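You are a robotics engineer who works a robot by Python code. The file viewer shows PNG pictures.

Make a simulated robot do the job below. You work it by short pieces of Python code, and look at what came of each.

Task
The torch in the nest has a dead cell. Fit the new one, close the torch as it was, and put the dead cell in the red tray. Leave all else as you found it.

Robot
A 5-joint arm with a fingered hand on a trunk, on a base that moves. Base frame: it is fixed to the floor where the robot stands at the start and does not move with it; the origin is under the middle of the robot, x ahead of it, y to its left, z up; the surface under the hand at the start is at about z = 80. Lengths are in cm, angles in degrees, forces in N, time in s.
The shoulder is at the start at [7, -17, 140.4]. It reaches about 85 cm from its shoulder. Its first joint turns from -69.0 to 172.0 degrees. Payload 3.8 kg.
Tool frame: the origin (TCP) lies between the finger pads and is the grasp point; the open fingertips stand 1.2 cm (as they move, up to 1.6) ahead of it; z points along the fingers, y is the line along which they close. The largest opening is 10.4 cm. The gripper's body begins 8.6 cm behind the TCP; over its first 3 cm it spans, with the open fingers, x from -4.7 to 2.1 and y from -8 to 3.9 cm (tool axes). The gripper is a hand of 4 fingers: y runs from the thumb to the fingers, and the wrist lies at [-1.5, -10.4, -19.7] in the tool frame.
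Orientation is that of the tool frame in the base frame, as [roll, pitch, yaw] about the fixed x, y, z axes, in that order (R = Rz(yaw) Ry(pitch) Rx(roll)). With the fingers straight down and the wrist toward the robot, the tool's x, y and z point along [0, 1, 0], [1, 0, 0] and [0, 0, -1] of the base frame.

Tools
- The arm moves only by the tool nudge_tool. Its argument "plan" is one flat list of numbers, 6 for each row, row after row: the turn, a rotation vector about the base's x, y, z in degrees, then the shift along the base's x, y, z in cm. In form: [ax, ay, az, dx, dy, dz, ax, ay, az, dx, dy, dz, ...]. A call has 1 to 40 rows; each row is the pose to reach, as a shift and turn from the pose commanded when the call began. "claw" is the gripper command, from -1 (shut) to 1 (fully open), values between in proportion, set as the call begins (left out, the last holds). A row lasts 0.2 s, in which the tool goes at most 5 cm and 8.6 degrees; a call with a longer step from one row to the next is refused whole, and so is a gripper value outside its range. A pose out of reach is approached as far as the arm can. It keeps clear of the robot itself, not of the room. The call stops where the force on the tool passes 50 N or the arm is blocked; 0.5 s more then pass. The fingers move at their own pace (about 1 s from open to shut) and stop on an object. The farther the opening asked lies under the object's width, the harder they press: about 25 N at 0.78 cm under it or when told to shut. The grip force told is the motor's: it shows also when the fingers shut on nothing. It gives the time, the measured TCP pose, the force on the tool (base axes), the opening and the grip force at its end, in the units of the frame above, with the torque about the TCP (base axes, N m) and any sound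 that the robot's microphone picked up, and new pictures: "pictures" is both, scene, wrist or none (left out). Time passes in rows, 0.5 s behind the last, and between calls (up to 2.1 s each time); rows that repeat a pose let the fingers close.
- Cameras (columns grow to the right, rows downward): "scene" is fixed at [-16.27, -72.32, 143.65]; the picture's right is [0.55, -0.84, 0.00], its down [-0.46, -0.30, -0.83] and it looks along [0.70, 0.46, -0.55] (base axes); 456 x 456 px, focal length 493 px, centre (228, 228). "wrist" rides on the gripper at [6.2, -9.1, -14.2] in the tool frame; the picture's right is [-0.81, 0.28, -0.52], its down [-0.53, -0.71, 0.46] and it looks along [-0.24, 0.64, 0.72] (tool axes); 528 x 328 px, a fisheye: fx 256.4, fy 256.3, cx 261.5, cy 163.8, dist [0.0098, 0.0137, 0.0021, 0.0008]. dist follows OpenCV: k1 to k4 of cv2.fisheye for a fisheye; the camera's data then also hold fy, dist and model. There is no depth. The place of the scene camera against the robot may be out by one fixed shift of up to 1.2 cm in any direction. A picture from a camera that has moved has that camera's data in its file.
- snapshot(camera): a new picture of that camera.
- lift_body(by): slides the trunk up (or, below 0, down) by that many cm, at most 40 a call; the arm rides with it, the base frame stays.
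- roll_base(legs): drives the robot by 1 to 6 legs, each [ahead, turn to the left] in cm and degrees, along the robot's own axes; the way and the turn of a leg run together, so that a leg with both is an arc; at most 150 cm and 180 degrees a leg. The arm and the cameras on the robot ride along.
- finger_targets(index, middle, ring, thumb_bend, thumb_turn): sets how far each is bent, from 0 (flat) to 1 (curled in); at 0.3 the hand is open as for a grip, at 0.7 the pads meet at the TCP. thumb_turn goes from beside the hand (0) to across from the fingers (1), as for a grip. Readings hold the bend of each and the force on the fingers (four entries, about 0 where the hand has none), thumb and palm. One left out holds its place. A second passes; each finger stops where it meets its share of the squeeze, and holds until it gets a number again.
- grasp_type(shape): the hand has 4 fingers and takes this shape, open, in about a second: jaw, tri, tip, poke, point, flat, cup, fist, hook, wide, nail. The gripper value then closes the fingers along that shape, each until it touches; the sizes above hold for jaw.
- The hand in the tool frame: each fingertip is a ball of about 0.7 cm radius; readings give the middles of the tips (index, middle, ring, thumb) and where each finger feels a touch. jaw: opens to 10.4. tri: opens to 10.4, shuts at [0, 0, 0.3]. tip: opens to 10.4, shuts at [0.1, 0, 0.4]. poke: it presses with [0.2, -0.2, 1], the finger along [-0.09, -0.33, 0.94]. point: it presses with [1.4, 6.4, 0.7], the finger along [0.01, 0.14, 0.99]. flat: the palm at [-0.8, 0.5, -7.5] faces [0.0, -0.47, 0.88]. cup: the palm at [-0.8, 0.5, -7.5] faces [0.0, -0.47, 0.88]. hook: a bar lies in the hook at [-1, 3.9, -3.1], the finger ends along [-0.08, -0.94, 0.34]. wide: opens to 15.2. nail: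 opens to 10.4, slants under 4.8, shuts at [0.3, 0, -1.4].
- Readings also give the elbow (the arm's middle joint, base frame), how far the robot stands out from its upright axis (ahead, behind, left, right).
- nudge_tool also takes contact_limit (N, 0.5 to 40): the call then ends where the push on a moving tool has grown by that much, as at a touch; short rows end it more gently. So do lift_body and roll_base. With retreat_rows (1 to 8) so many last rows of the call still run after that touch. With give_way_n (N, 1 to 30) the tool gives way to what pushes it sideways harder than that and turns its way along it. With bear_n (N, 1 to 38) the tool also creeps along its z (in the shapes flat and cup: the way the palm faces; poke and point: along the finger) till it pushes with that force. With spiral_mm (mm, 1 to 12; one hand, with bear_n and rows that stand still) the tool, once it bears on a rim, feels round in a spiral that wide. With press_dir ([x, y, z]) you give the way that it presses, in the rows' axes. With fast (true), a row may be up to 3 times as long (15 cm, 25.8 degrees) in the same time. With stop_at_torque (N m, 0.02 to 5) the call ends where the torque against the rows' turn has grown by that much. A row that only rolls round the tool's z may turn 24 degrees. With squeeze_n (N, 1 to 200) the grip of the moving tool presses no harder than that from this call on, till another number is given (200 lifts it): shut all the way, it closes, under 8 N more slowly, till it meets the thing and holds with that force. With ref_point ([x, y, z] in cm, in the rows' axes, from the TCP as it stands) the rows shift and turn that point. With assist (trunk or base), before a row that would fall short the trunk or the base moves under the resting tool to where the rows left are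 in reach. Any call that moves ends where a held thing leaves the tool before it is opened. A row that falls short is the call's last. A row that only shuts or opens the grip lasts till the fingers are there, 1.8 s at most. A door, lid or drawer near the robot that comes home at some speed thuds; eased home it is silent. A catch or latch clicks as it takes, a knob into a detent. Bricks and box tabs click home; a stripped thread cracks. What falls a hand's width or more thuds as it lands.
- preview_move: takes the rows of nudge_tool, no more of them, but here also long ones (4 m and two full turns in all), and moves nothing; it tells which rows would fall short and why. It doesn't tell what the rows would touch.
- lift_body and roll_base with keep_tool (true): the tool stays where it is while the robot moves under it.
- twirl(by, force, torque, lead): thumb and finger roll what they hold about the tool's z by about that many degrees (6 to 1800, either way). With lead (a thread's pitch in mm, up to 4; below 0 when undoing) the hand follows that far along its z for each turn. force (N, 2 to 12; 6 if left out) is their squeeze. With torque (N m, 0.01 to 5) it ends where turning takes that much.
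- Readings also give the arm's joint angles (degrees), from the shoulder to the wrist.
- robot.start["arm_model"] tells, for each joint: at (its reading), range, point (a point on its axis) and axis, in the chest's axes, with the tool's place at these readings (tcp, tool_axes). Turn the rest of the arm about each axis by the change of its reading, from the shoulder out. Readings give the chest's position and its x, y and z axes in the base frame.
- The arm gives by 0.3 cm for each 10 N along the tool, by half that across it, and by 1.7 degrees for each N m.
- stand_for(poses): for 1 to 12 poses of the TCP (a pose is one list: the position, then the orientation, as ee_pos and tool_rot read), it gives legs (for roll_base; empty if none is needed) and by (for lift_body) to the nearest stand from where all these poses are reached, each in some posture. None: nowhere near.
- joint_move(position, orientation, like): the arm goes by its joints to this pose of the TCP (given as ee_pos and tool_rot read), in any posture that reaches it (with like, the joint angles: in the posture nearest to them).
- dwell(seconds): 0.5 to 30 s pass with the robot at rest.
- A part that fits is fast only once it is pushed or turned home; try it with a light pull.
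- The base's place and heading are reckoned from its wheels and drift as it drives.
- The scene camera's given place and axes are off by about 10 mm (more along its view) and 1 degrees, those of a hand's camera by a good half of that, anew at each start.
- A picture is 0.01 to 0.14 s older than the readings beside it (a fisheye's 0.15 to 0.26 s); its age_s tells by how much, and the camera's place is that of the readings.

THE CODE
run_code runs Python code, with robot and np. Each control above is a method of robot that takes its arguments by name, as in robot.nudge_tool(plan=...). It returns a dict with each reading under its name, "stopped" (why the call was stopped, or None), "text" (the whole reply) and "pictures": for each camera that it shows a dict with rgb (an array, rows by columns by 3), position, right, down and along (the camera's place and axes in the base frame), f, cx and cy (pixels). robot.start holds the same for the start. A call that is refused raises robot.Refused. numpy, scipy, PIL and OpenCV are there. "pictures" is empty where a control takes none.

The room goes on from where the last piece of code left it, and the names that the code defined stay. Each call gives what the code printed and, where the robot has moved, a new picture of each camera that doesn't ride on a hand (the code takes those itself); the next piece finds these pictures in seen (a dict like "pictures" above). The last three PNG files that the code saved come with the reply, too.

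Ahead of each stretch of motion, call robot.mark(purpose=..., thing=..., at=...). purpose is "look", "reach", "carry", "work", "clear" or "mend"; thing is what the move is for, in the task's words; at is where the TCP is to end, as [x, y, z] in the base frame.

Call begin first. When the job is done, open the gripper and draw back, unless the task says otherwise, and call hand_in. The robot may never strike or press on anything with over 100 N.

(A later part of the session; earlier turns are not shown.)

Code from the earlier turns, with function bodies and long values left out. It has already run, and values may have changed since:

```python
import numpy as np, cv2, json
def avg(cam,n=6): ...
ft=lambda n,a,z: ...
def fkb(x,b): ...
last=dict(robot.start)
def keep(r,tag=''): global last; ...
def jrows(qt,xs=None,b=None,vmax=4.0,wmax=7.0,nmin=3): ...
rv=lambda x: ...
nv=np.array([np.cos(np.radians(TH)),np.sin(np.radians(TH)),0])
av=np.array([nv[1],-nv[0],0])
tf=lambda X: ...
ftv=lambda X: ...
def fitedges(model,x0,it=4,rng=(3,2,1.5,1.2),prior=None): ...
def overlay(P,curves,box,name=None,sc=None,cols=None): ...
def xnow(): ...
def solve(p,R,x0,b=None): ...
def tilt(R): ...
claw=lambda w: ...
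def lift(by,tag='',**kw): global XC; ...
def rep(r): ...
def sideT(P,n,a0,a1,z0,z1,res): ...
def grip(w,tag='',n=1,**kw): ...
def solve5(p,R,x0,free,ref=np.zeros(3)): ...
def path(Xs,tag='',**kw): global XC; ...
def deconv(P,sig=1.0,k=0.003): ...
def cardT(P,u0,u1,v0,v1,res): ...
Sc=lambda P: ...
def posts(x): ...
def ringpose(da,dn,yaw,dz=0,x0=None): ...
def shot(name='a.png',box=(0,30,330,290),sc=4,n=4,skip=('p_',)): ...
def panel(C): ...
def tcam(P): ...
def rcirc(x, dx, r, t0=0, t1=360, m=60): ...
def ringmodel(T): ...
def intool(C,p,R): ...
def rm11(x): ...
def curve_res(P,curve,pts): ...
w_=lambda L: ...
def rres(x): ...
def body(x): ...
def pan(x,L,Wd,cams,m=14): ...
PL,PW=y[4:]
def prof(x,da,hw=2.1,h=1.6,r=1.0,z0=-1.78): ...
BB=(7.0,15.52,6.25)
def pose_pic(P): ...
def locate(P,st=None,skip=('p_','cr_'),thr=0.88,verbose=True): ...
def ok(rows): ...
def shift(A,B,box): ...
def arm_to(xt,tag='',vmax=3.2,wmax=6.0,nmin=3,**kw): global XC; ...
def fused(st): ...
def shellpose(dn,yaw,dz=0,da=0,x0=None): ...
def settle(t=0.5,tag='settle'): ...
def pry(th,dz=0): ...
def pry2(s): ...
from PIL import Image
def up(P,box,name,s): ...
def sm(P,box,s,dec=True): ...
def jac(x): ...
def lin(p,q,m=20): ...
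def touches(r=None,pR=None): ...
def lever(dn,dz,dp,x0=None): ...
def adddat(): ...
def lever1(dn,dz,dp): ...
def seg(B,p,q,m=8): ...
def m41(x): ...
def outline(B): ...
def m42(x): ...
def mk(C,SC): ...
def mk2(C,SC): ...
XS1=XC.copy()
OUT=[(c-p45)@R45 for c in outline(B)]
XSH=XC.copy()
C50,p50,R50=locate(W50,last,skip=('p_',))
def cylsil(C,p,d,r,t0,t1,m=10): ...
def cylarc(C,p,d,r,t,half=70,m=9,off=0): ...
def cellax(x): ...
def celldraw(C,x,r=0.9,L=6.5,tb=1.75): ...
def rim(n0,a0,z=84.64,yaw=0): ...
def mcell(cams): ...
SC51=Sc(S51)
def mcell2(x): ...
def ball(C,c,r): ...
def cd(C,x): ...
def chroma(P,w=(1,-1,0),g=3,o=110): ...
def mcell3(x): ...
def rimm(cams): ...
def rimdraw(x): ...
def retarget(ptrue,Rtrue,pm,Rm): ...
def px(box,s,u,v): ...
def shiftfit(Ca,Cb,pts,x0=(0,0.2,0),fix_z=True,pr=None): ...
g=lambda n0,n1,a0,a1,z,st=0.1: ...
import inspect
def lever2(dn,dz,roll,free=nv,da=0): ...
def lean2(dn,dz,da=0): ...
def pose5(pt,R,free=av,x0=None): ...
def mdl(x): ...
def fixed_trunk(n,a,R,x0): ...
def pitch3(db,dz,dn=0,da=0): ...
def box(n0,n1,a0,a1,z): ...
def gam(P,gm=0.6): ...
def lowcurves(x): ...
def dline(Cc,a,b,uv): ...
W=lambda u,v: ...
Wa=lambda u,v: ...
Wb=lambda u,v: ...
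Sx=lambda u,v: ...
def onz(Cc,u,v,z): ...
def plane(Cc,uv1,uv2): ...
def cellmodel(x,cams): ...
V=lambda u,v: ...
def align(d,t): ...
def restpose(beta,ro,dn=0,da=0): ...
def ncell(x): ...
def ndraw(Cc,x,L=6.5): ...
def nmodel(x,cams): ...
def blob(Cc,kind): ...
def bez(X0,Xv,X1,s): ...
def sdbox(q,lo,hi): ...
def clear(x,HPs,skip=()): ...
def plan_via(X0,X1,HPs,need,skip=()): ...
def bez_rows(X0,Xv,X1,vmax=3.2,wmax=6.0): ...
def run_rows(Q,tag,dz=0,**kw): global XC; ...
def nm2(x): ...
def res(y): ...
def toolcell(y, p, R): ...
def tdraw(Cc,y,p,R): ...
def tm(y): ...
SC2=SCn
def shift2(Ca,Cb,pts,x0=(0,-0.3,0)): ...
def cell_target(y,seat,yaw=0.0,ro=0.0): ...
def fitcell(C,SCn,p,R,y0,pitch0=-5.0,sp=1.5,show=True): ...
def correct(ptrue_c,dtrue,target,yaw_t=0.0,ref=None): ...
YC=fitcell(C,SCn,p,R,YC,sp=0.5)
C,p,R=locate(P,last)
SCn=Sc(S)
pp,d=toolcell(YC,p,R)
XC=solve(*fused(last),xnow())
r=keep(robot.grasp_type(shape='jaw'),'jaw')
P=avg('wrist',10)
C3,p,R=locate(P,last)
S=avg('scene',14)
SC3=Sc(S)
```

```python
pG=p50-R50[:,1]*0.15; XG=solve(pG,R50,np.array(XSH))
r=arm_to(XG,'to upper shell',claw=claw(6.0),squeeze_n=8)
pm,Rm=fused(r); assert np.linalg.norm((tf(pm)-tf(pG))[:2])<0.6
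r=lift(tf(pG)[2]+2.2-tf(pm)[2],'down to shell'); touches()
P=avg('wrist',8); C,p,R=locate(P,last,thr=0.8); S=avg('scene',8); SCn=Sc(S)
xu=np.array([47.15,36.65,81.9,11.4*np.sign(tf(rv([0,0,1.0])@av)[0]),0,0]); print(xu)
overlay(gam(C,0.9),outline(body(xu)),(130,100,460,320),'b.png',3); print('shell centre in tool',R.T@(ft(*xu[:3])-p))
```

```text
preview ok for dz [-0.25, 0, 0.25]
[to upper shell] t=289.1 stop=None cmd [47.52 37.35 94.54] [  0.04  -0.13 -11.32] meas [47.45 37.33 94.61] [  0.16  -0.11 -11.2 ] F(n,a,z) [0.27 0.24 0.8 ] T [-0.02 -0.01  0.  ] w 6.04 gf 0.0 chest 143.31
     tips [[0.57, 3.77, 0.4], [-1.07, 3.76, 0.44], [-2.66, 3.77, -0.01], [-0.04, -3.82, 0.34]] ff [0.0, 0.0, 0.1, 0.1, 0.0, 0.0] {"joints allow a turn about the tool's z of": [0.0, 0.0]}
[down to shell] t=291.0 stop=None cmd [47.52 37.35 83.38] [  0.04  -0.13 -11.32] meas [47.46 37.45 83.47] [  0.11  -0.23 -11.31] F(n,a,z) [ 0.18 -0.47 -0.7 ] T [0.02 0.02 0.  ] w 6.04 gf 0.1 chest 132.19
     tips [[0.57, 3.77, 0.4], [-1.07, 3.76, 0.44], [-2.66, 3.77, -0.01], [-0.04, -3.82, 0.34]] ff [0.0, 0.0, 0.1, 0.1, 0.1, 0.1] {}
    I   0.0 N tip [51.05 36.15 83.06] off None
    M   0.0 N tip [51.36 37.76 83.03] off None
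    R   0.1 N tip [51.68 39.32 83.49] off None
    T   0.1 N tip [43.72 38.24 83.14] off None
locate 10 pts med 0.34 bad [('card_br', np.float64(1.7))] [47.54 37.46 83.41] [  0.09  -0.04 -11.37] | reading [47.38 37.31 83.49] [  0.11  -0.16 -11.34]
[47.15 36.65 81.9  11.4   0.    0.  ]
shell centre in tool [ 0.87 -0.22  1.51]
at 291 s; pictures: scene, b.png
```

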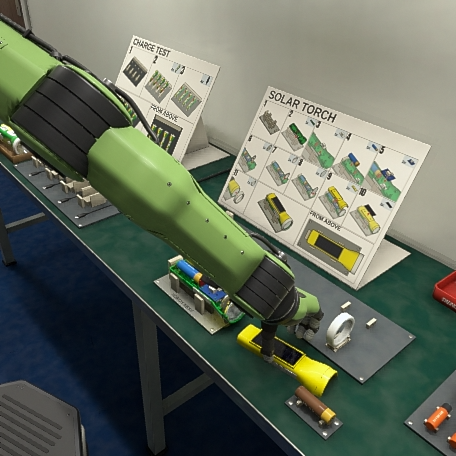

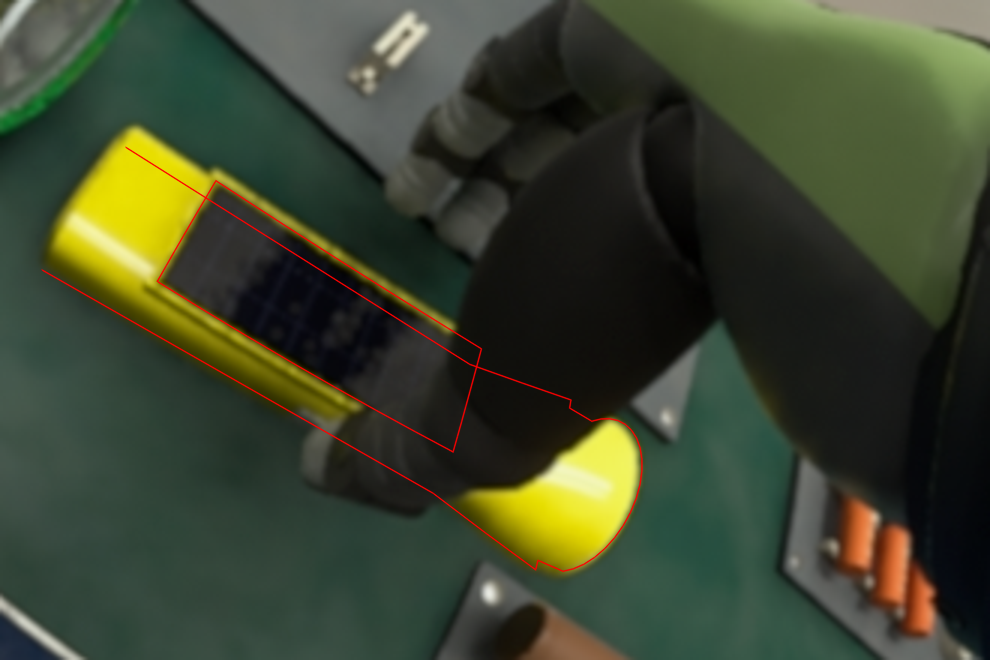

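```python
r=lift(-2.13,'to grip',contact_limit=5)
if r['stopped']: XC=solve(*fused(last),xnow())
touches()
r=grip(None,'close shell',n=3,squeeze_n=8); touches()
if r['finger forces'][4]<6: r=settle(0.5); touches()
if 2.9<r['grip_width']<4.3 and r['finger forces'][4]>4:
    robot.mark(purpose='carry',thing='torch upper shell',at=ft(46.1,18.9,85.8).round(1).tolist())
    r=lift(14.0,'lift shell'); touches()
P=avg('wrist',8); C,p,R=locate(P,last,thr=0.8); S=avg('scene',8); SCn=Sc(S)
up(gam(C,0.9),(130,100,460,320),'b.png',3); up(gam(SCn,0.9),(225,240,375,375),'c.png',7)
```

```text
[to grip] t=292.9 stop=None cmd [47.52 37.35 81.25] [  0.04  -0.13 -11.32] meas [47.48 37.37 81.26] [  0.15  -0.14 -11.34] F(n,a,z) [ 0.9   0.99 -0.3 ] T [-0.03 -0.    0.  ] w 6.04 gf 0.1 chest 129.91
     tips [[0.57, 3.77, 0.4], [-1.07, 3.76, 0.44], [-2.66, 3.77, -0.01], [-0.04, -3.82, 0.34]] ff [0.0, 0.1, 0.1, 0.0, 0.0, 0.0] {}
    I   0.0 N tip [51.06 36.07 80.85] off None
    M   0.1 N tip [51.38 37.68 80.81] off None
    R   0.1 N tip [51.7  39.24 81.27] off None
    T   0.0 N tip [43.74 38.16 80.93] off None
[close shell] t=294.7 stop=None cmd [47.52 37.35 81.25] [  0.04  -0.13 -11.32] meas [47.48 37.37 81.26] [  0.1   -0.17 -11.38] F(n,a,z) [ 0.17 -0.15 -0.4 ] T [ 0.02 -0.02 -0.04] w 3.54 gf 7.7 chest 129.91
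     tips [[0.61, 2.45, 0.38], [-1.15, 2.33, 0.39], [-2.82, 2.24, 0.05], [0.1, -2.77, 0.29]] ff [4.3, 2.2, 1.2, 0.1, 7.4, 0.1] {'mean force': [0.11, -0.09, 0.17], 'touch': [[0.64, 1.91, 0.37], [-1.16, 1.83, 0.42], [-2.79, 1.7, 0.18], [0.04, -2.13, 0.26]], "joints allow a turn about the tool's z of": [0.0, 0.0]}
    I   4.3 N tip [49.76 36.29 80.87] off [-0.54  0.08  0.01]
    M   2.2 N tip [49.99 38.04 80.87] off [-0.49  0.11 -0.03]
    R   1.2 N tip [50.23 39.69 81.21] off [-0.54  0.08 -0.13]
    T   7.4 N tip [44.74 37.82 80.97] off [ 0.64 -0.07  0.03]
[lift shell] t=296.9 stop=None cmd [47.52 37.35 95.25] [  0.04  -0.13 -11.32] meas [47.46 37.46 95.22] [  0.2   -0.06 -11.37] F(n,a,z) [ 0.4  0.3 -0.8] T [0.01 0.02 0.01] w 3.42 gf 7.7 chest 143.86
     tips [[0.64, 2.34, 0.39], [-1.15, 2.33, 0.39], [-2.82, 2.24, 0.05], [0.01, -2.72, 0.3]] ff [4.1, 2.1, 1.5, 0.0, 7.7, 0.0] {'touch': [[0.56, 1.94, 0.39], [-1.07, 1.8, 0.4], [-2.64, 1.72, 0.15], [0.04, -2.15, 0.36]]}
    I   4.1 N tip [49.63 36.37 94.82] off [-0.38  0.16  0.  ]
    M   2.1 N tip [49.97 38.13 94.82] off [-0.54  0.03 -0.01]
    R   1.5 N tip [50.21 39.78 95.16] off [-0.55 -0.07 -0.1 ]
    T   7.7 N tip [44.79 37.99 94.93] off [ 0.55 -0.14 -0.06]
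locate 18 pts med 0.20 bad [('mc_nr', np.float64(1.1)), ('blk1', np.float64(1.2))] [47.45 37.44 95.27] [  0.18   0.05 -11.41] | reading [47.59 37.29 95.09] [  0.2   -0.04 -11.52]
at 297 s; pictures: scene, b.png, c.png
```

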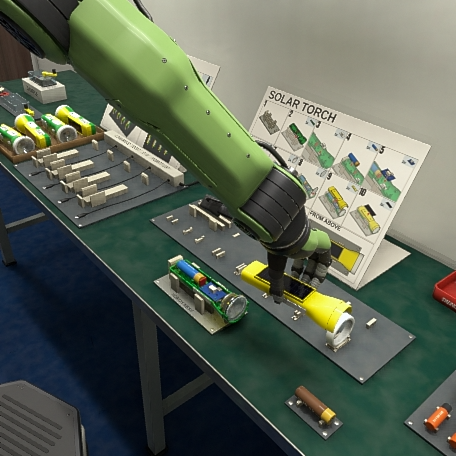

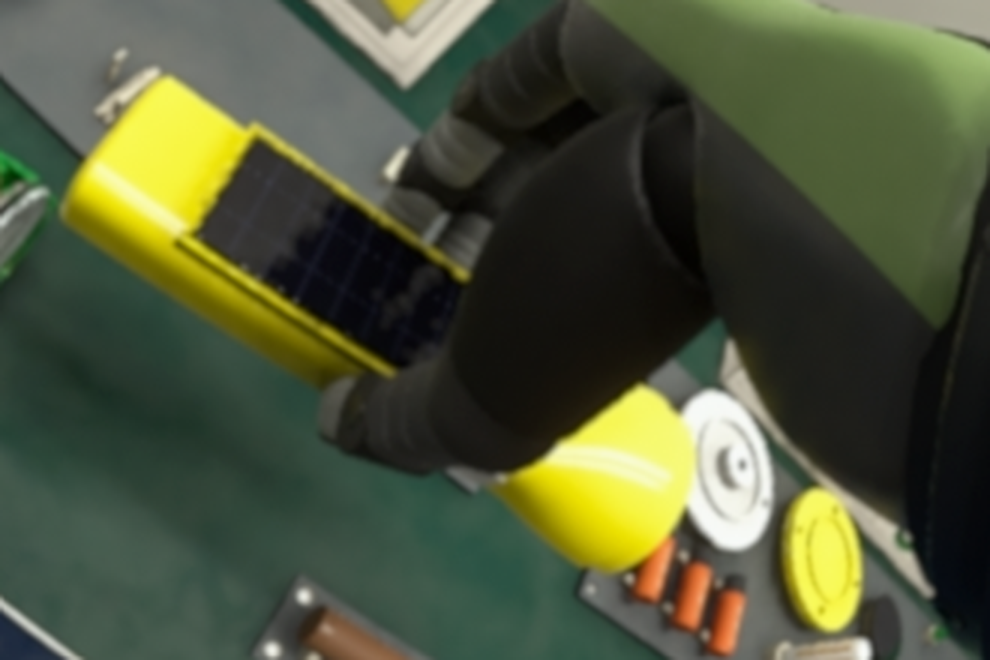

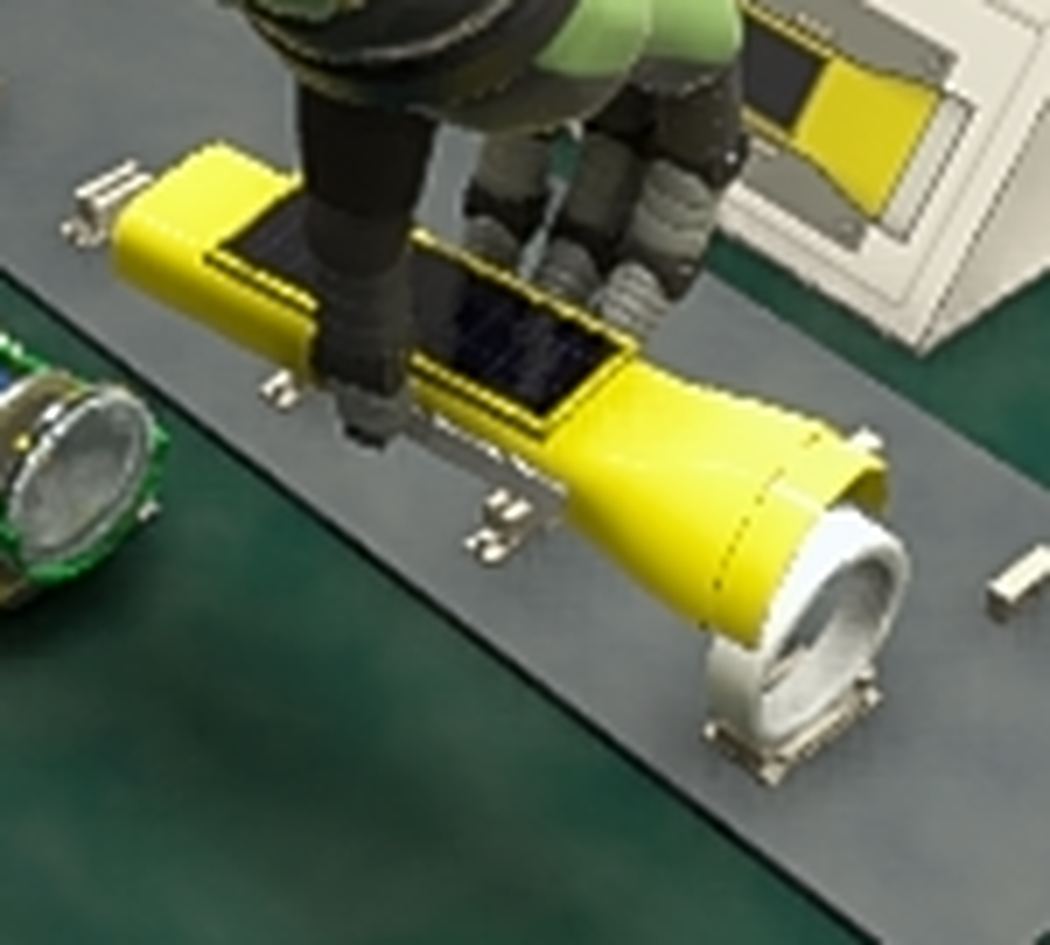

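```python
def panelfit(C,SCn,x0,pr=None):
    def m(x):
        B=body(x); h,l=PW/2,PL/2
        return [(C,seg(B,[h,-l+.3,0],[h,0.3,0])),(C,seg(B,[-h,-l+.3,0],[-h,0.5,0])),(C,seg(B,[-h+.3,-l,0],[h-.3,-l,0])),
            (SCn,seg(B,[-h+.4,l,0],[h-.4,l,0])),(SCn,seg(B,[-h,l-2.0,0],[-h,l-.3,0],5)),(SCn,seg(B,[h,l-2.5,0],[h,l-.3,0],5))]
    x,e=fitedges(m,x0,prior=pr); return x,e
x0=xu+[0.05,0.03,13.95,0,0,0]
xp,e=panelfit(C,SCn,x0,lambda y:np.array([y[5]*0.3,y[4]*0.5])); print(xp.round(2),e)
def Rbody(x): return rv(np.array([0,0,x[3]]))@rv(nv*x[4])@rv(av*x[5])
ST=(R.T@(ft(*xp[:3])-p),R.T@Rbody(xp)); print('in tool',ST[0])
overlay(gam(C,0.9),outline(body(xp)),(140,110,380,300),'a.png',5); overlay(gam(SCn,0.9),outline(body(xp)),(235,250,360,345),'b.png',9)
def lowm(x):
    B=body([x[0],x[1],84.64,x[2],0,0]); w=1.92
    return B
xl=np.array([45.87,18.08,1.7])
B=lowm(xl); cur=[seg(B,[s*2.05,-6.6,0],[s*2.05,5,0]) for s in(1,-1)]+[seg(B,[-2.05,-6.6,0],[2.05,-6.6,0])]+outline(body([xl[0],xl[1],86.42,xl[2],0,0]))[:3]
overlay(gam(C3,0.8),cur,(165,185,365,305),'c.png',6)
```

```text
[47.16 36.69 95.85 10.48  1.48  0.06] 0.2383325561910456
in tool [ 0.8  -0.13 -0.58]
at 297 s; pictures: a.png, b.png, c.png
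```

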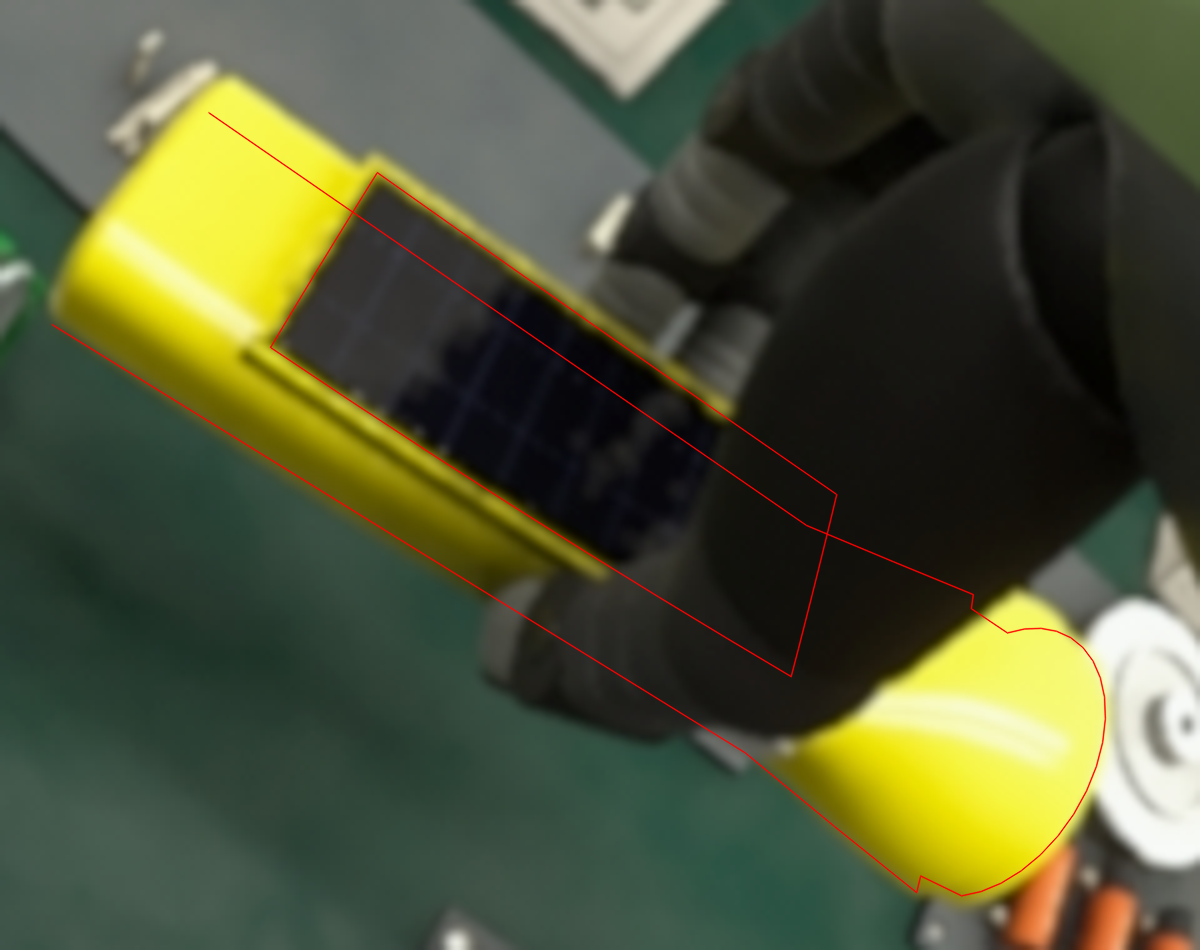

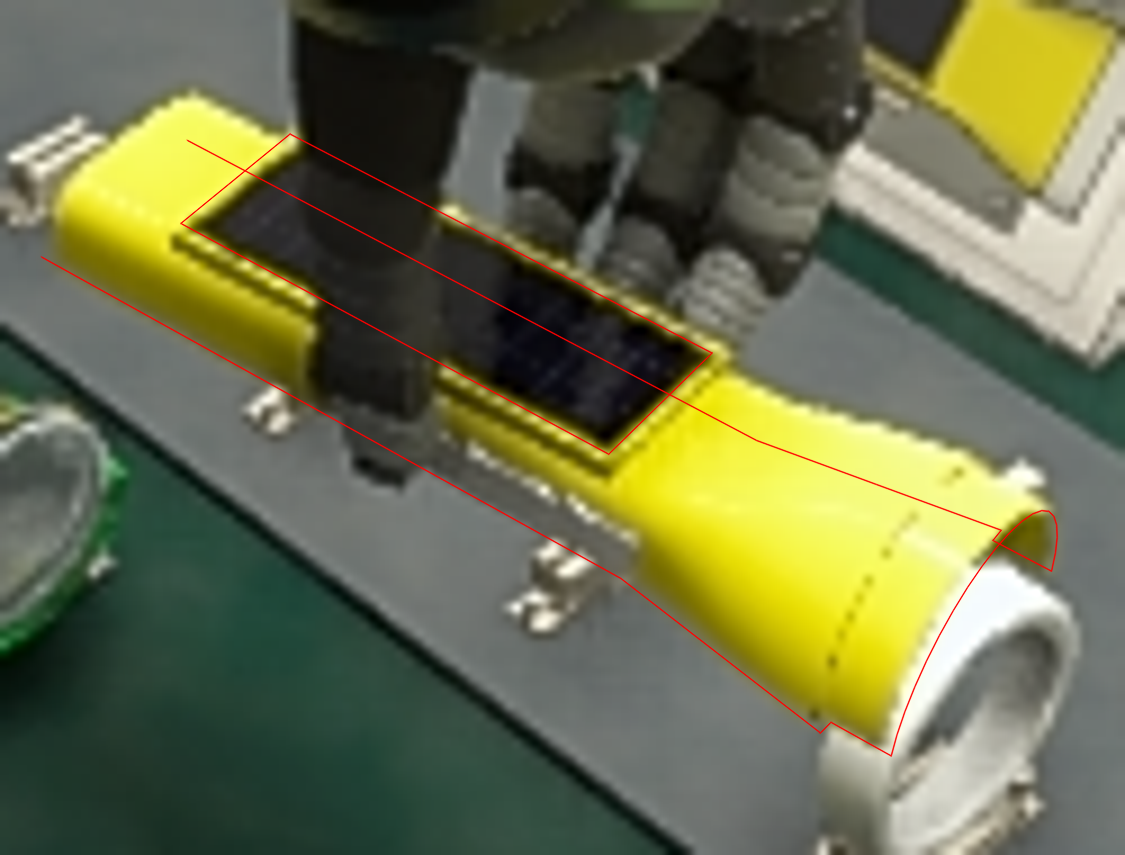

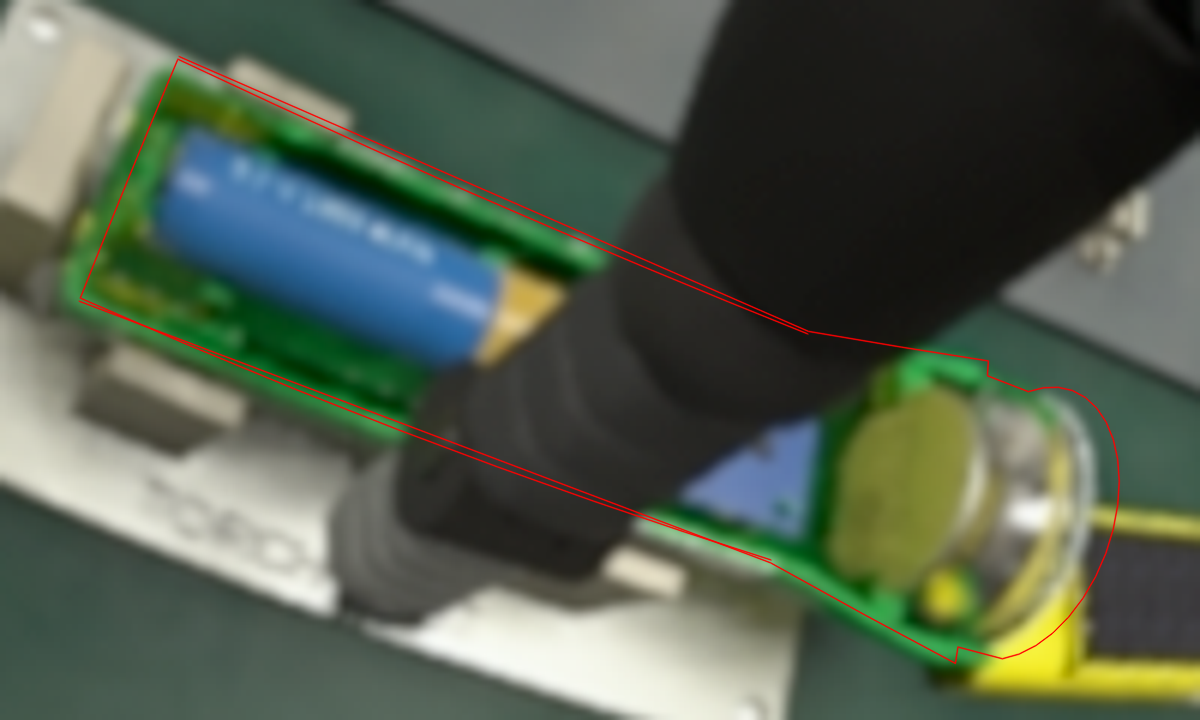

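```python
import inspect
W=avg('wrist',8); S=avg('scene',8)
Image.fromarray(W['rgb']).resize((1584,984),Image.BICUBIC).save('w.png')
Image.fromarray(S['rgb']).resize((1368,1368),Image.BICUBIC).save('s.png')
print(XC, xnow(), tf(fused(last)[0]), tilt(fused(last)[1]))
print(ST, xp, XS1)
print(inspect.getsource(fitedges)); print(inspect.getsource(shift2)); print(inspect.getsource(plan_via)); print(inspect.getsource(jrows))
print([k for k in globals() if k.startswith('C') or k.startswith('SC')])
```

```text
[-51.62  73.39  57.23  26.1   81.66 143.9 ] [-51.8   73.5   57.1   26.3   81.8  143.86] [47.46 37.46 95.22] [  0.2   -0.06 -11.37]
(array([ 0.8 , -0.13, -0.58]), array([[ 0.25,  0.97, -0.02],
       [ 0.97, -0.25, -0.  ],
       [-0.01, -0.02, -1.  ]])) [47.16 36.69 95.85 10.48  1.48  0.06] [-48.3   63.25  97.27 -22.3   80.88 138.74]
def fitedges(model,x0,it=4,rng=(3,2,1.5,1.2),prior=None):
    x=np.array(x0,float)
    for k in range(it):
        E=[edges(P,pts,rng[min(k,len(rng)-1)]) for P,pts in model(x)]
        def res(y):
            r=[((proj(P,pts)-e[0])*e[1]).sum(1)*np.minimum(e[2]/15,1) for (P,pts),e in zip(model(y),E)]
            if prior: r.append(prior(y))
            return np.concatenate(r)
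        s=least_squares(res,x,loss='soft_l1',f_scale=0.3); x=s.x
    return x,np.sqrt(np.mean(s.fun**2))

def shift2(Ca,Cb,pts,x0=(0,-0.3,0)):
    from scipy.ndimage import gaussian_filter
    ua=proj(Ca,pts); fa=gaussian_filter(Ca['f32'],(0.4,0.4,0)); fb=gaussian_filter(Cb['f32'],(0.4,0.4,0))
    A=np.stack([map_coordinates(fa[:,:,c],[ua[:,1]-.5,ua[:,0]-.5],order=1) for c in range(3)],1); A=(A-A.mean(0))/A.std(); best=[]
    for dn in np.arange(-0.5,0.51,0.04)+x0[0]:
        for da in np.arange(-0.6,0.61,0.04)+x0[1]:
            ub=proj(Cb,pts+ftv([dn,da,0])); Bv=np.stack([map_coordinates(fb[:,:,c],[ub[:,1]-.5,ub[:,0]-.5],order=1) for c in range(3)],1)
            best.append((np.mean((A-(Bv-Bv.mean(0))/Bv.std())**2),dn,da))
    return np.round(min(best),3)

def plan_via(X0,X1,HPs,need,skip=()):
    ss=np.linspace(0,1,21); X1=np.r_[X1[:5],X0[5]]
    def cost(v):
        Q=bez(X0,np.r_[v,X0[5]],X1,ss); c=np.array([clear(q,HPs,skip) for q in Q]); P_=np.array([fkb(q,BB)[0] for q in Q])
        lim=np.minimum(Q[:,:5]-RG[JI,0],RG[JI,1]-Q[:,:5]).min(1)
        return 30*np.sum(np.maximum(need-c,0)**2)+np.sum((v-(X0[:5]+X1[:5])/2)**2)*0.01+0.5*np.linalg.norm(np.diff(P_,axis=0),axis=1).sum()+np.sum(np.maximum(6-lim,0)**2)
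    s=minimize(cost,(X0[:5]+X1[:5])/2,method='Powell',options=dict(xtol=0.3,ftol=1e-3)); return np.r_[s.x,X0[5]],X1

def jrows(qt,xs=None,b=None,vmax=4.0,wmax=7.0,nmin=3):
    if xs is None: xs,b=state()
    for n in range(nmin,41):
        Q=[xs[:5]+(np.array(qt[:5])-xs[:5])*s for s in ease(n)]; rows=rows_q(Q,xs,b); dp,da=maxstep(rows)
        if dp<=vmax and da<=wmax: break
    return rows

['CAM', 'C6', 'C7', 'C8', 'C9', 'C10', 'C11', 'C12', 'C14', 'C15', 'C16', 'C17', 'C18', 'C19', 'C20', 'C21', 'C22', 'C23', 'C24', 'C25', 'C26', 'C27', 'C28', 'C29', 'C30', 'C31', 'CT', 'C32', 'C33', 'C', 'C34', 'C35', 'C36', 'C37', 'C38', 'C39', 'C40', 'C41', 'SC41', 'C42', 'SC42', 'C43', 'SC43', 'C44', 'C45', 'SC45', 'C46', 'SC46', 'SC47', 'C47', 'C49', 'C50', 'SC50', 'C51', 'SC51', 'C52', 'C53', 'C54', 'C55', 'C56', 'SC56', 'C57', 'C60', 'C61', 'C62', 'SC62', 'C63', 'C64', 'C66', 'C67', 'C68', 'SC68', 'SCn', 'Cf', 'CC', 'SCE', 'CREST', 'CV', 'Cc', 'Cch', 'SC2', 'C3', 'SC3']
at 297 s; pictures: w.png, s.png
```

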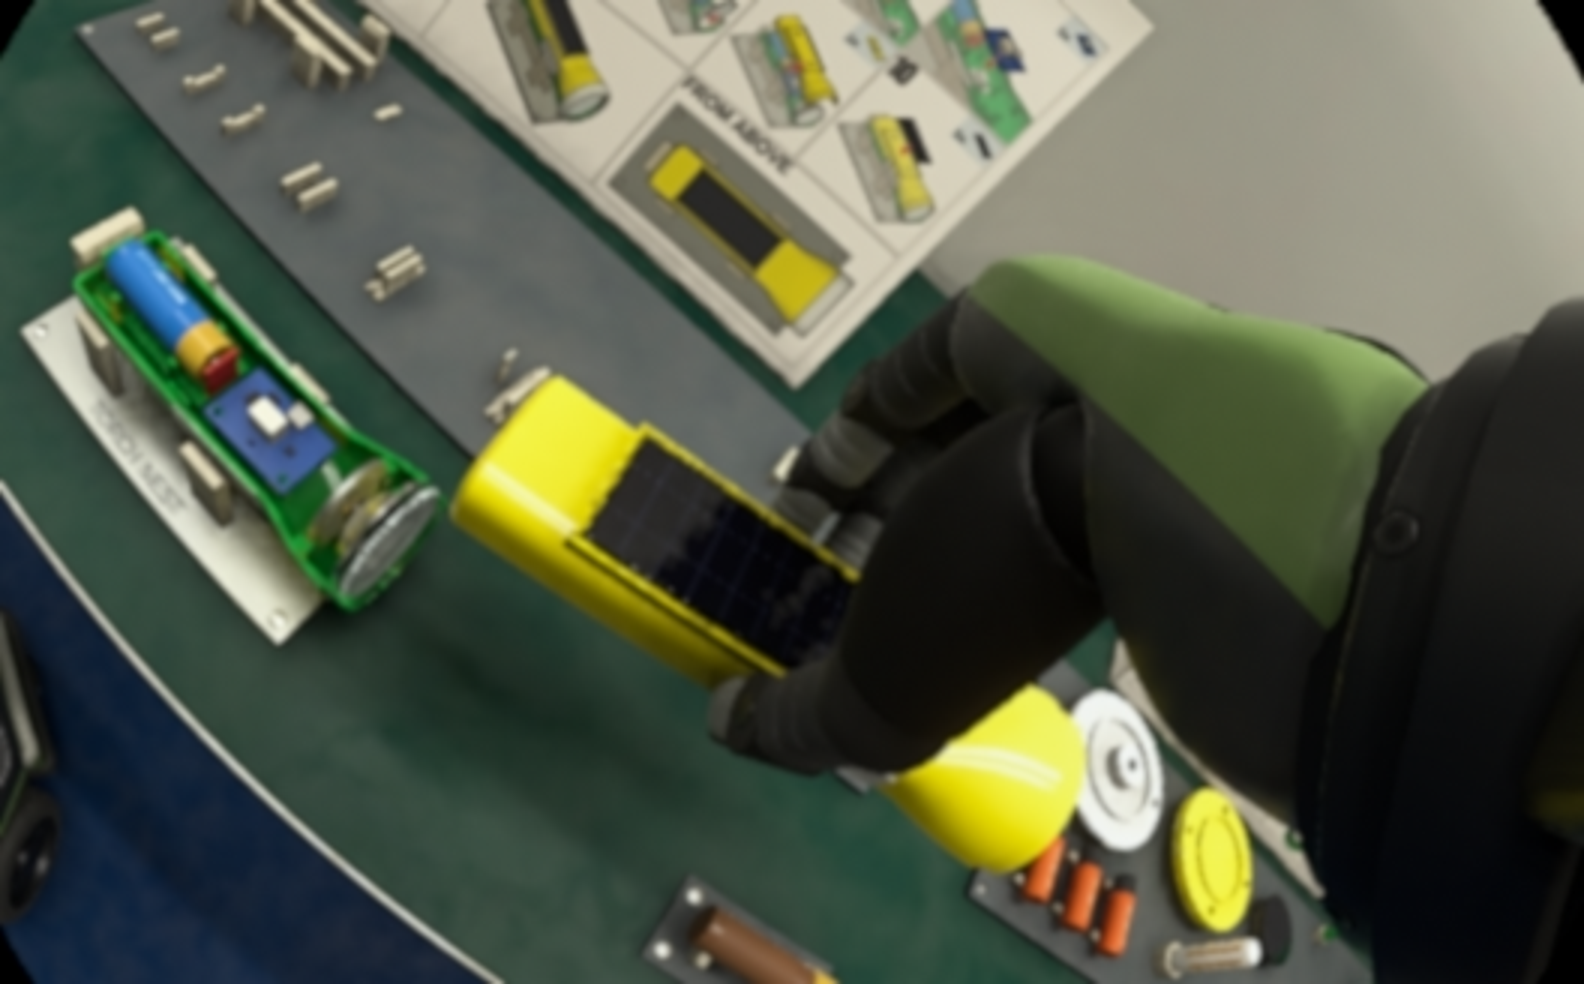

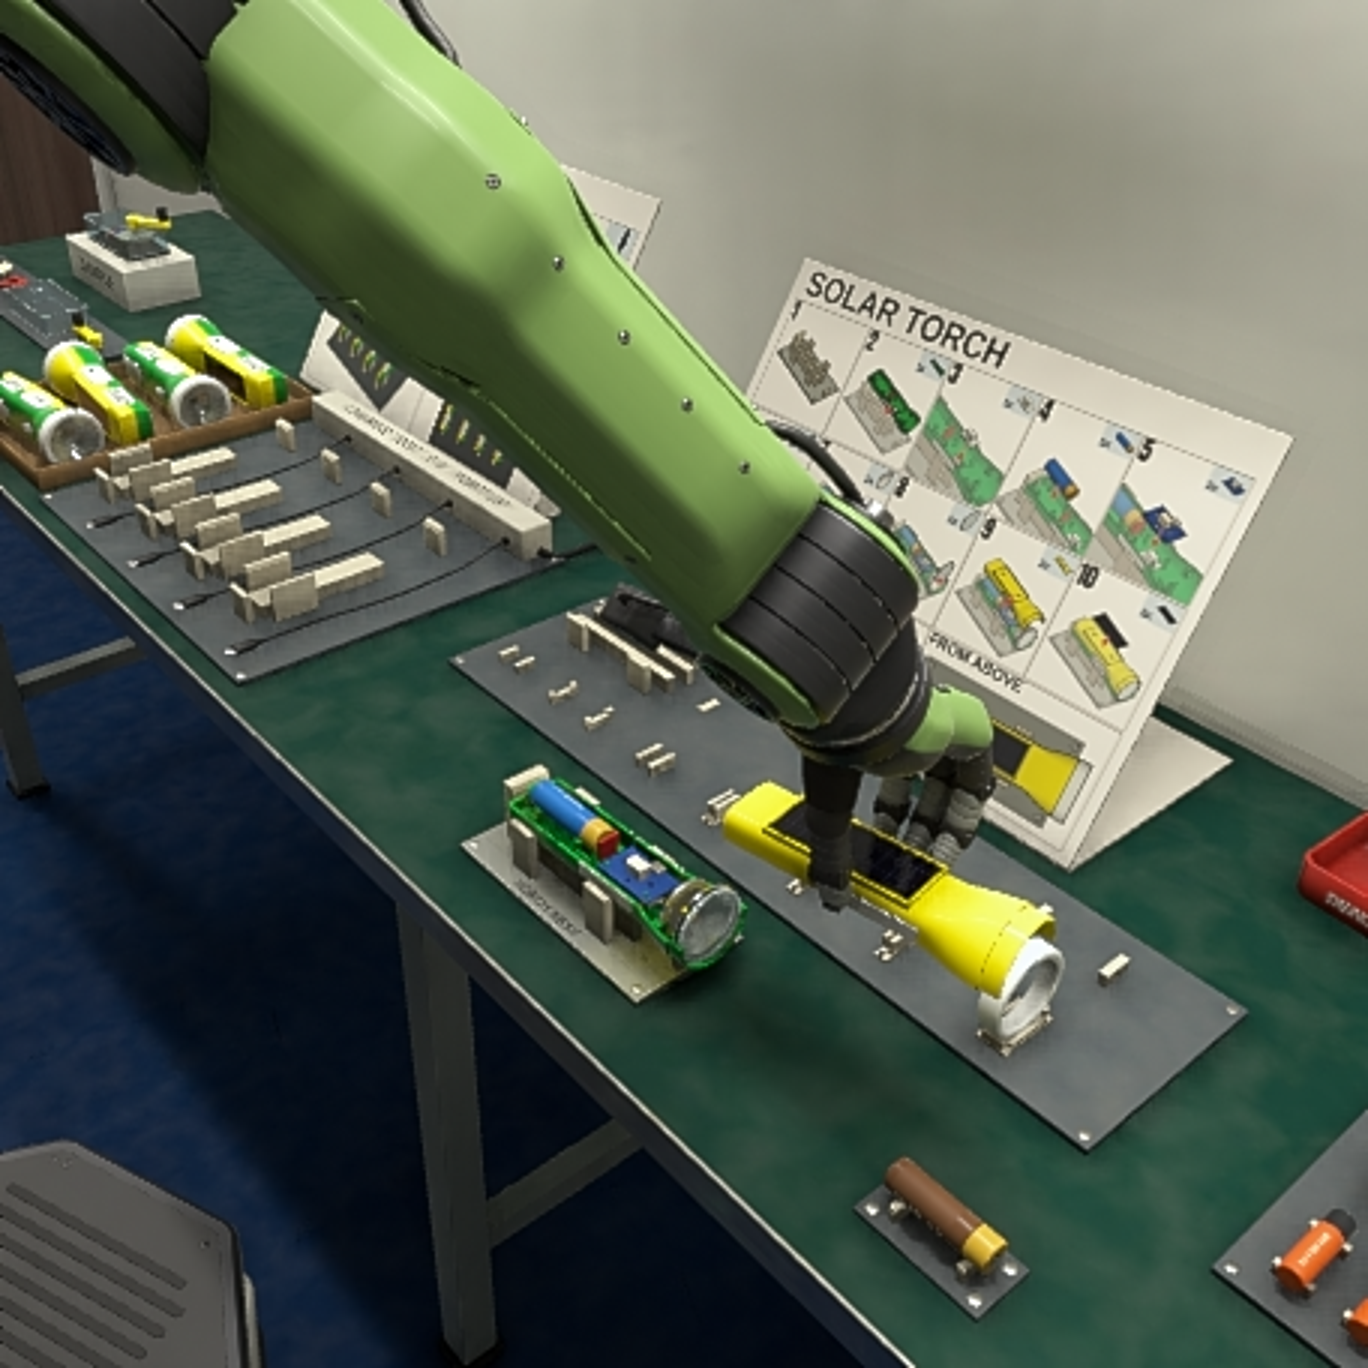

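```python
def shell_pose(X):
    p,R=fkb(X,BB); return tf(p+R@ST[0]), R@ST[1]
def toolfor(xt):
    Rt=Rbody(xt)@ST[1].T
    return ft(*xt[:3])-Rt@ST[0],Rt
xt=np.array([45.82,18.0,86.42,1.7,0.7,0])
pt,Rt=toolfor(xt); Xs=solve(pt,Rt,XS1); print(Xs,tf(pt),tilt(Rt))
Xa=np.r_[Xs[:5],XC[5]]
print(tf(fkb(Xa,BB)[0]))
for s in np.linspace(0,1,11):
    X=XC+(Xa-XC)*s; c,Rb=shell_pose(X); p,R=fkb(X,BB)
    pts=np.array([tf(p+R@ST[0]+Rb@ftv(L)) for L in ([0,-6.6,-1.78],[0,10.1,-1.78],[2.9,9,-1.78],[-2.9,9,-1.78])])
    print(round(s,1),c.round(2),tilt(R).round(1),pts[:,2].round(2),pts[0,:2].round(1),pts[1,:2].round(1))
```

```text
[-49.32  64.97  97.48 -20.63  79.61 138.62] [45.99 18.8  85.85] [ 0.23 -0.71 -2.62]
[45.99 18.8  91.12]
0.0 [47.23 36.59 95.83] [  0.   -0.1 -11.3] [94.19 93.82 93.86 93.84] [46.  30.1] [49.  46.5]
0.1 [47.27 34.89 94.76] [  0.   -0.2 -10.4] [93.12 92.77 92.8  92.78] [46.2 28.3] [48.9 44.8]
0.2 [47.28 33.12 93.83] [-0.  -0.3 -9.6] [92.18 91.85 91.88 91.86] [46.3 26.6] [48.8 43.1]
0.3 [47.25 31.3  93.04] [-0.  -0.3 -8.7] [91.38 91.07 91.1  91.08] [46.4 24.7] [48.6 41.3]
0.4 [47.18 29.43 92.4 ] [-0.  -0.4 -7.8] [90.73 90.44 90.47 90.45] [46.4 22.9] [48.4 39.4]
0.5 [47.06 27.54 91.9 ] [-0.  -0.5 -6.9] [90.23 89.96 89.99 89.97] [46.4 20.9] [48.1 37.6]
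0.6 [46.9  25.62 91.56] [ 0.  -0.5 -6.1] [89.89 89.63 89.66 89.63] [46.3 19. ] [47.8 35.7]
0.7 [46.7  23.7  91.37] [ 0.  -0.6 -5.2] [89.69 89.45 89.47 89.45] [46.2 17.1] [47.5 33.7]
0.8 [46.45 21.78 91.33] [ 0.1 -0.6 -4.3] [89.64 89.41 89.44 89.42] [46.1 15.2] [47.1 31.8]
0.9 [46.16 19.88 91.44] [ 0.2 -0.7 -3.5] [89.75 89.53 89.55 89.54] [45.9 13.3] [46.6 29.9]
1.0 [45.82 18.   91.7 ] [ 0.2 -0.7 -2.6] [90.   89.79 89.81 89.81] [45.6 11.4] [46.1 28.1]
at 297 s; pictures: none, as the robot has not moved
```

```python
robot.mark(purpose="carry",thing="torch upper shell",at=[float(v) for v in pt])
r=arm_to(Xa,'shell_over',vmax=2.6,pictures='none')
r=lift(-2.0,'shell_down1',contact_limit=6)
W=avg('wrist',8); S=avg('scene',8); C4,p4,R4=locate(W,last,thr=0.78); SC4=Sc(S)
x0=np.r_[tf(p4+R4@ST[0]),1.7,0.7,0]
xq,e=panelfit(C4,SC4,x0,lambda y:np.r_[(y[5])/1.0,(y[2]-x0[2])/0.1]); print(x0,xq,e)
overlay(C4,outline(body(xq)),(130,90,400,320),'w.png',5)
overlay(SC4,outline(body(xq)),(150,220,290,350),'s.png',9)
```

```text
preview ok for dz [-0.25, 0, 0.25, 0.5]
[shell_over] t=300.0 stop=None cmd [45.99 18.8  91.12] [ 0.23 -0.71 -2.62] meas [45.86 18.94 91.13] [ 0.21 -0.76 -2.87] F(n,a,z) [0.47 0.18 0.1 ] T [-0.01  0.    0.01] w 3.42 gf 8.1 chest 144.01
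     tips [[0.64, 2.34, 0.39], [-1.15, 2.33, 0.39], [-2.82, 2.24, 0.05], [0.01, -2.72, 0.3]] ff [4.1, 2.0, 1.4, 0.0, 7.6, 0.0] {'touch': [[0.58, 1.9, 0.42], [-1.06, 1.81, 0.27], [-2.67, 1.74, 0.18], [-0.04, -2.1, 0.32]], "joints allow a turn about the tool's z of": [20.0, 0.0]}
[shell_down1] t=301.8 stop=None cmd [45.99 18.8  89.12] [ 0.23 -0.71 -2.62] meas [46.01 18.85 89.16] [-0.06 -0.75 -2.95] F(n,a,z) [-1.27  1.39  0.5 ] T [-0.   -0.01 -0.04] w 3.34 gf 7.6 chest 142.12
     tips [[0.64, 2.34, 0.39], [-1.04, 2.37, 0.36], [-2.82, 2.3, 0.02], [-0.1, -2.7, 0.27]] ff [3.7, 2.1, 1.7, 0.1, 7.6, 0.0] {'touch': [[0.65, 1.75, 0.47], [-1.07, 1.77, 0.52], [-2.8, 1.8, 0.16], [-0.08, -2.18, 0.27]]}
locate 17 pts med 0.21 bad [('card_bl', np.float64(2.5))] [46.02 18.85 89.29] [ 0.09 -0.76 -2.85] | reading [46.11 18.76 89.12] [-0.01 -0.77 -3.04]
[45.85 18.05 89.86  1.7   0.7   0.  ] [45.86 18.06 89.79  2.78  1.37 -0.01] 0.3420318590029006
at 302 s; pictures: scene, w.png, s.png
```

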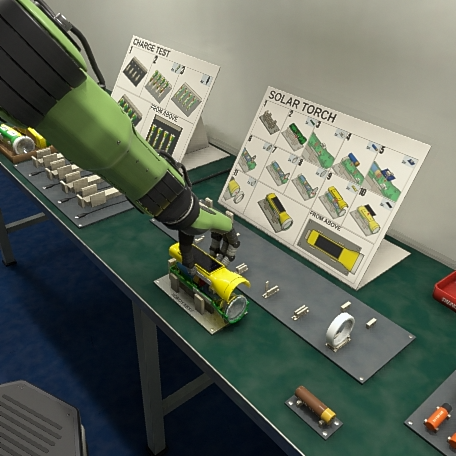

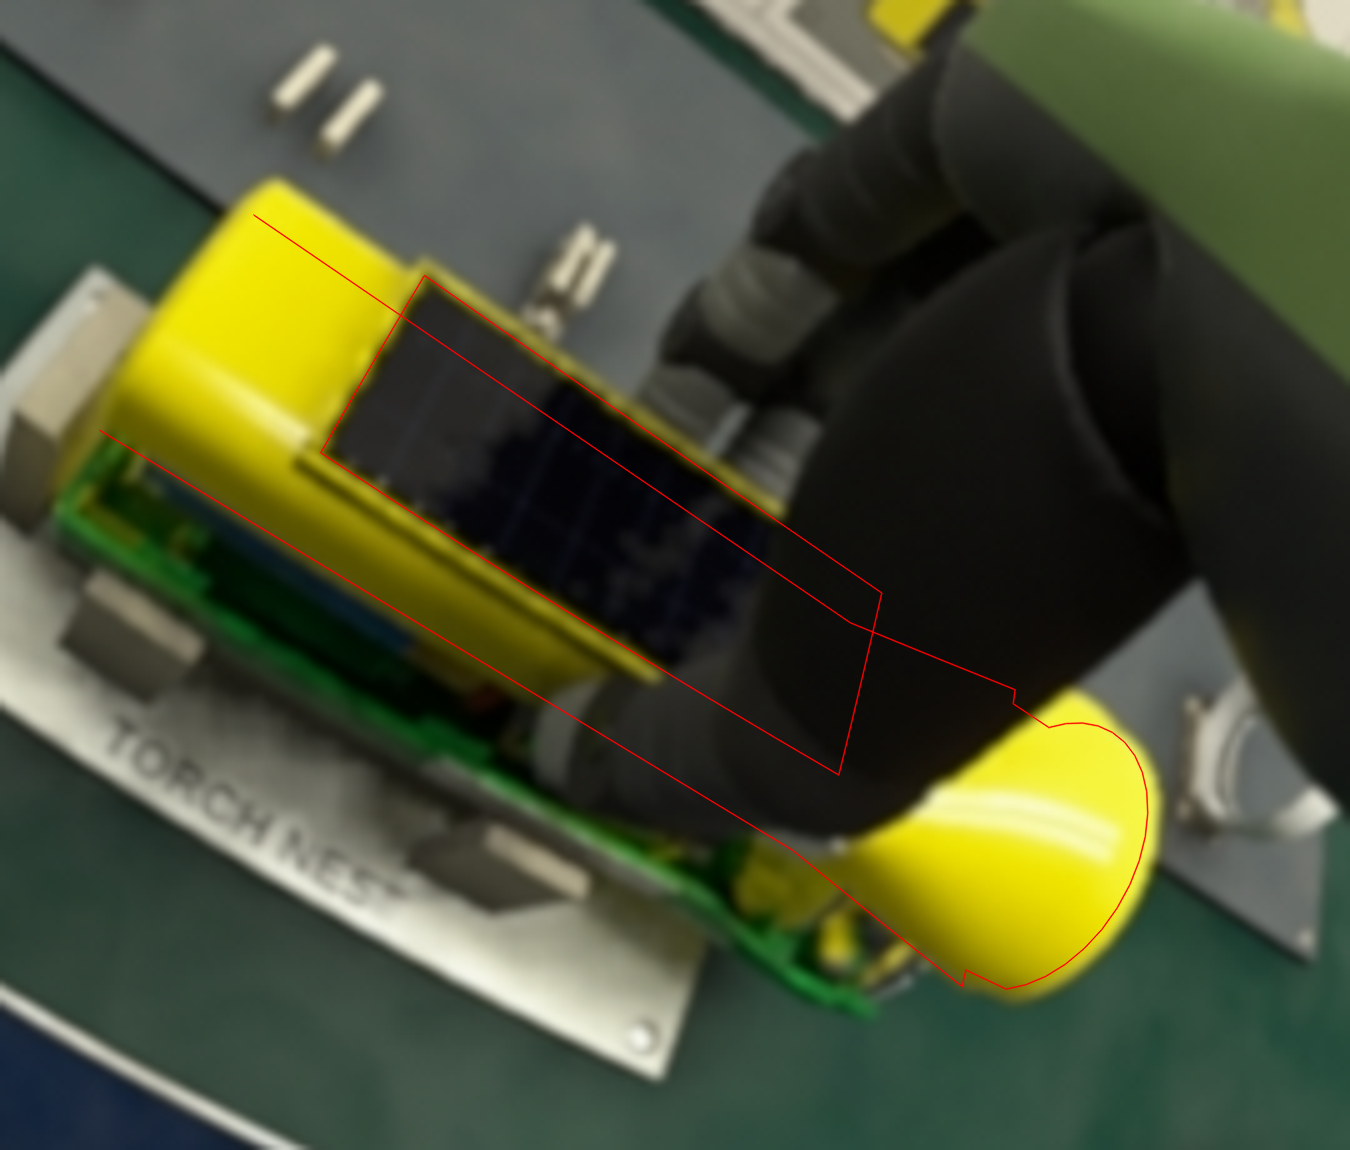

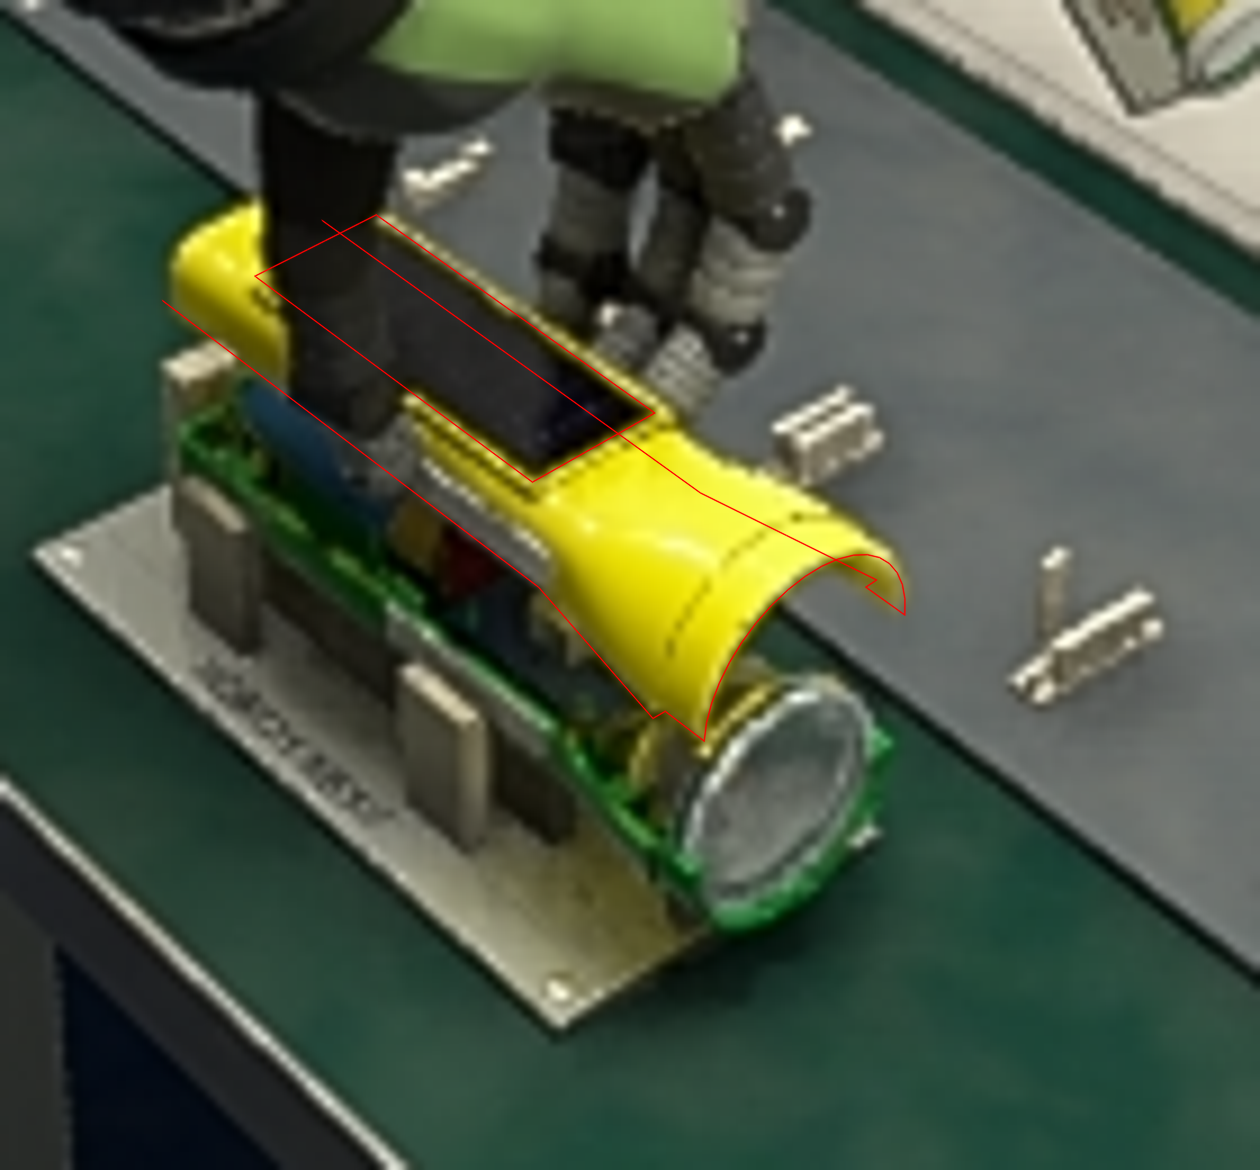

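```python
xd=np.r_[xq[:2],86.42,xq[3],0,0]
def marks(B):
    # label ends, on the near side
    return [B([[-2.1,a_,-1.78],[-2.1,a_,-1.78+s_]]) for a_ in (0.3,5.0) for s_ in (0.6,-0.6)]
cv_=outline(body(xq))[:2]+outline(body(xd))[:2]+marks(body(xq))+marks(body(xd))
cols=[(255,0,0)]*2+[(255,0,255)]*2+[(255,0,0)]*4+[(255,0,255)]*4
Cg=dict(C4); Cg['rgb']=gam(C4,0.6)['rgb'] if isinstance(gam(C4,0.6),dict) else gam(C4,0.6)
Sg=dict(SC4); Sg['rgb']=gam(SC4,0.6)['rgb'] if isinstance(gam(SC4,0.6),dict) else gam(SC4,0.6)
overlay(Cg,cv_,(130,140,370,310),'w.png',6,cols)
overlay(Sg,cv_,(160,235,260,330),'s.png',13,cols)
overlay(Sg,[],(160,235,260,330),'s2.png',13)
```

```text
at 302 s; pictures: w.png, s.png, s2.png
```

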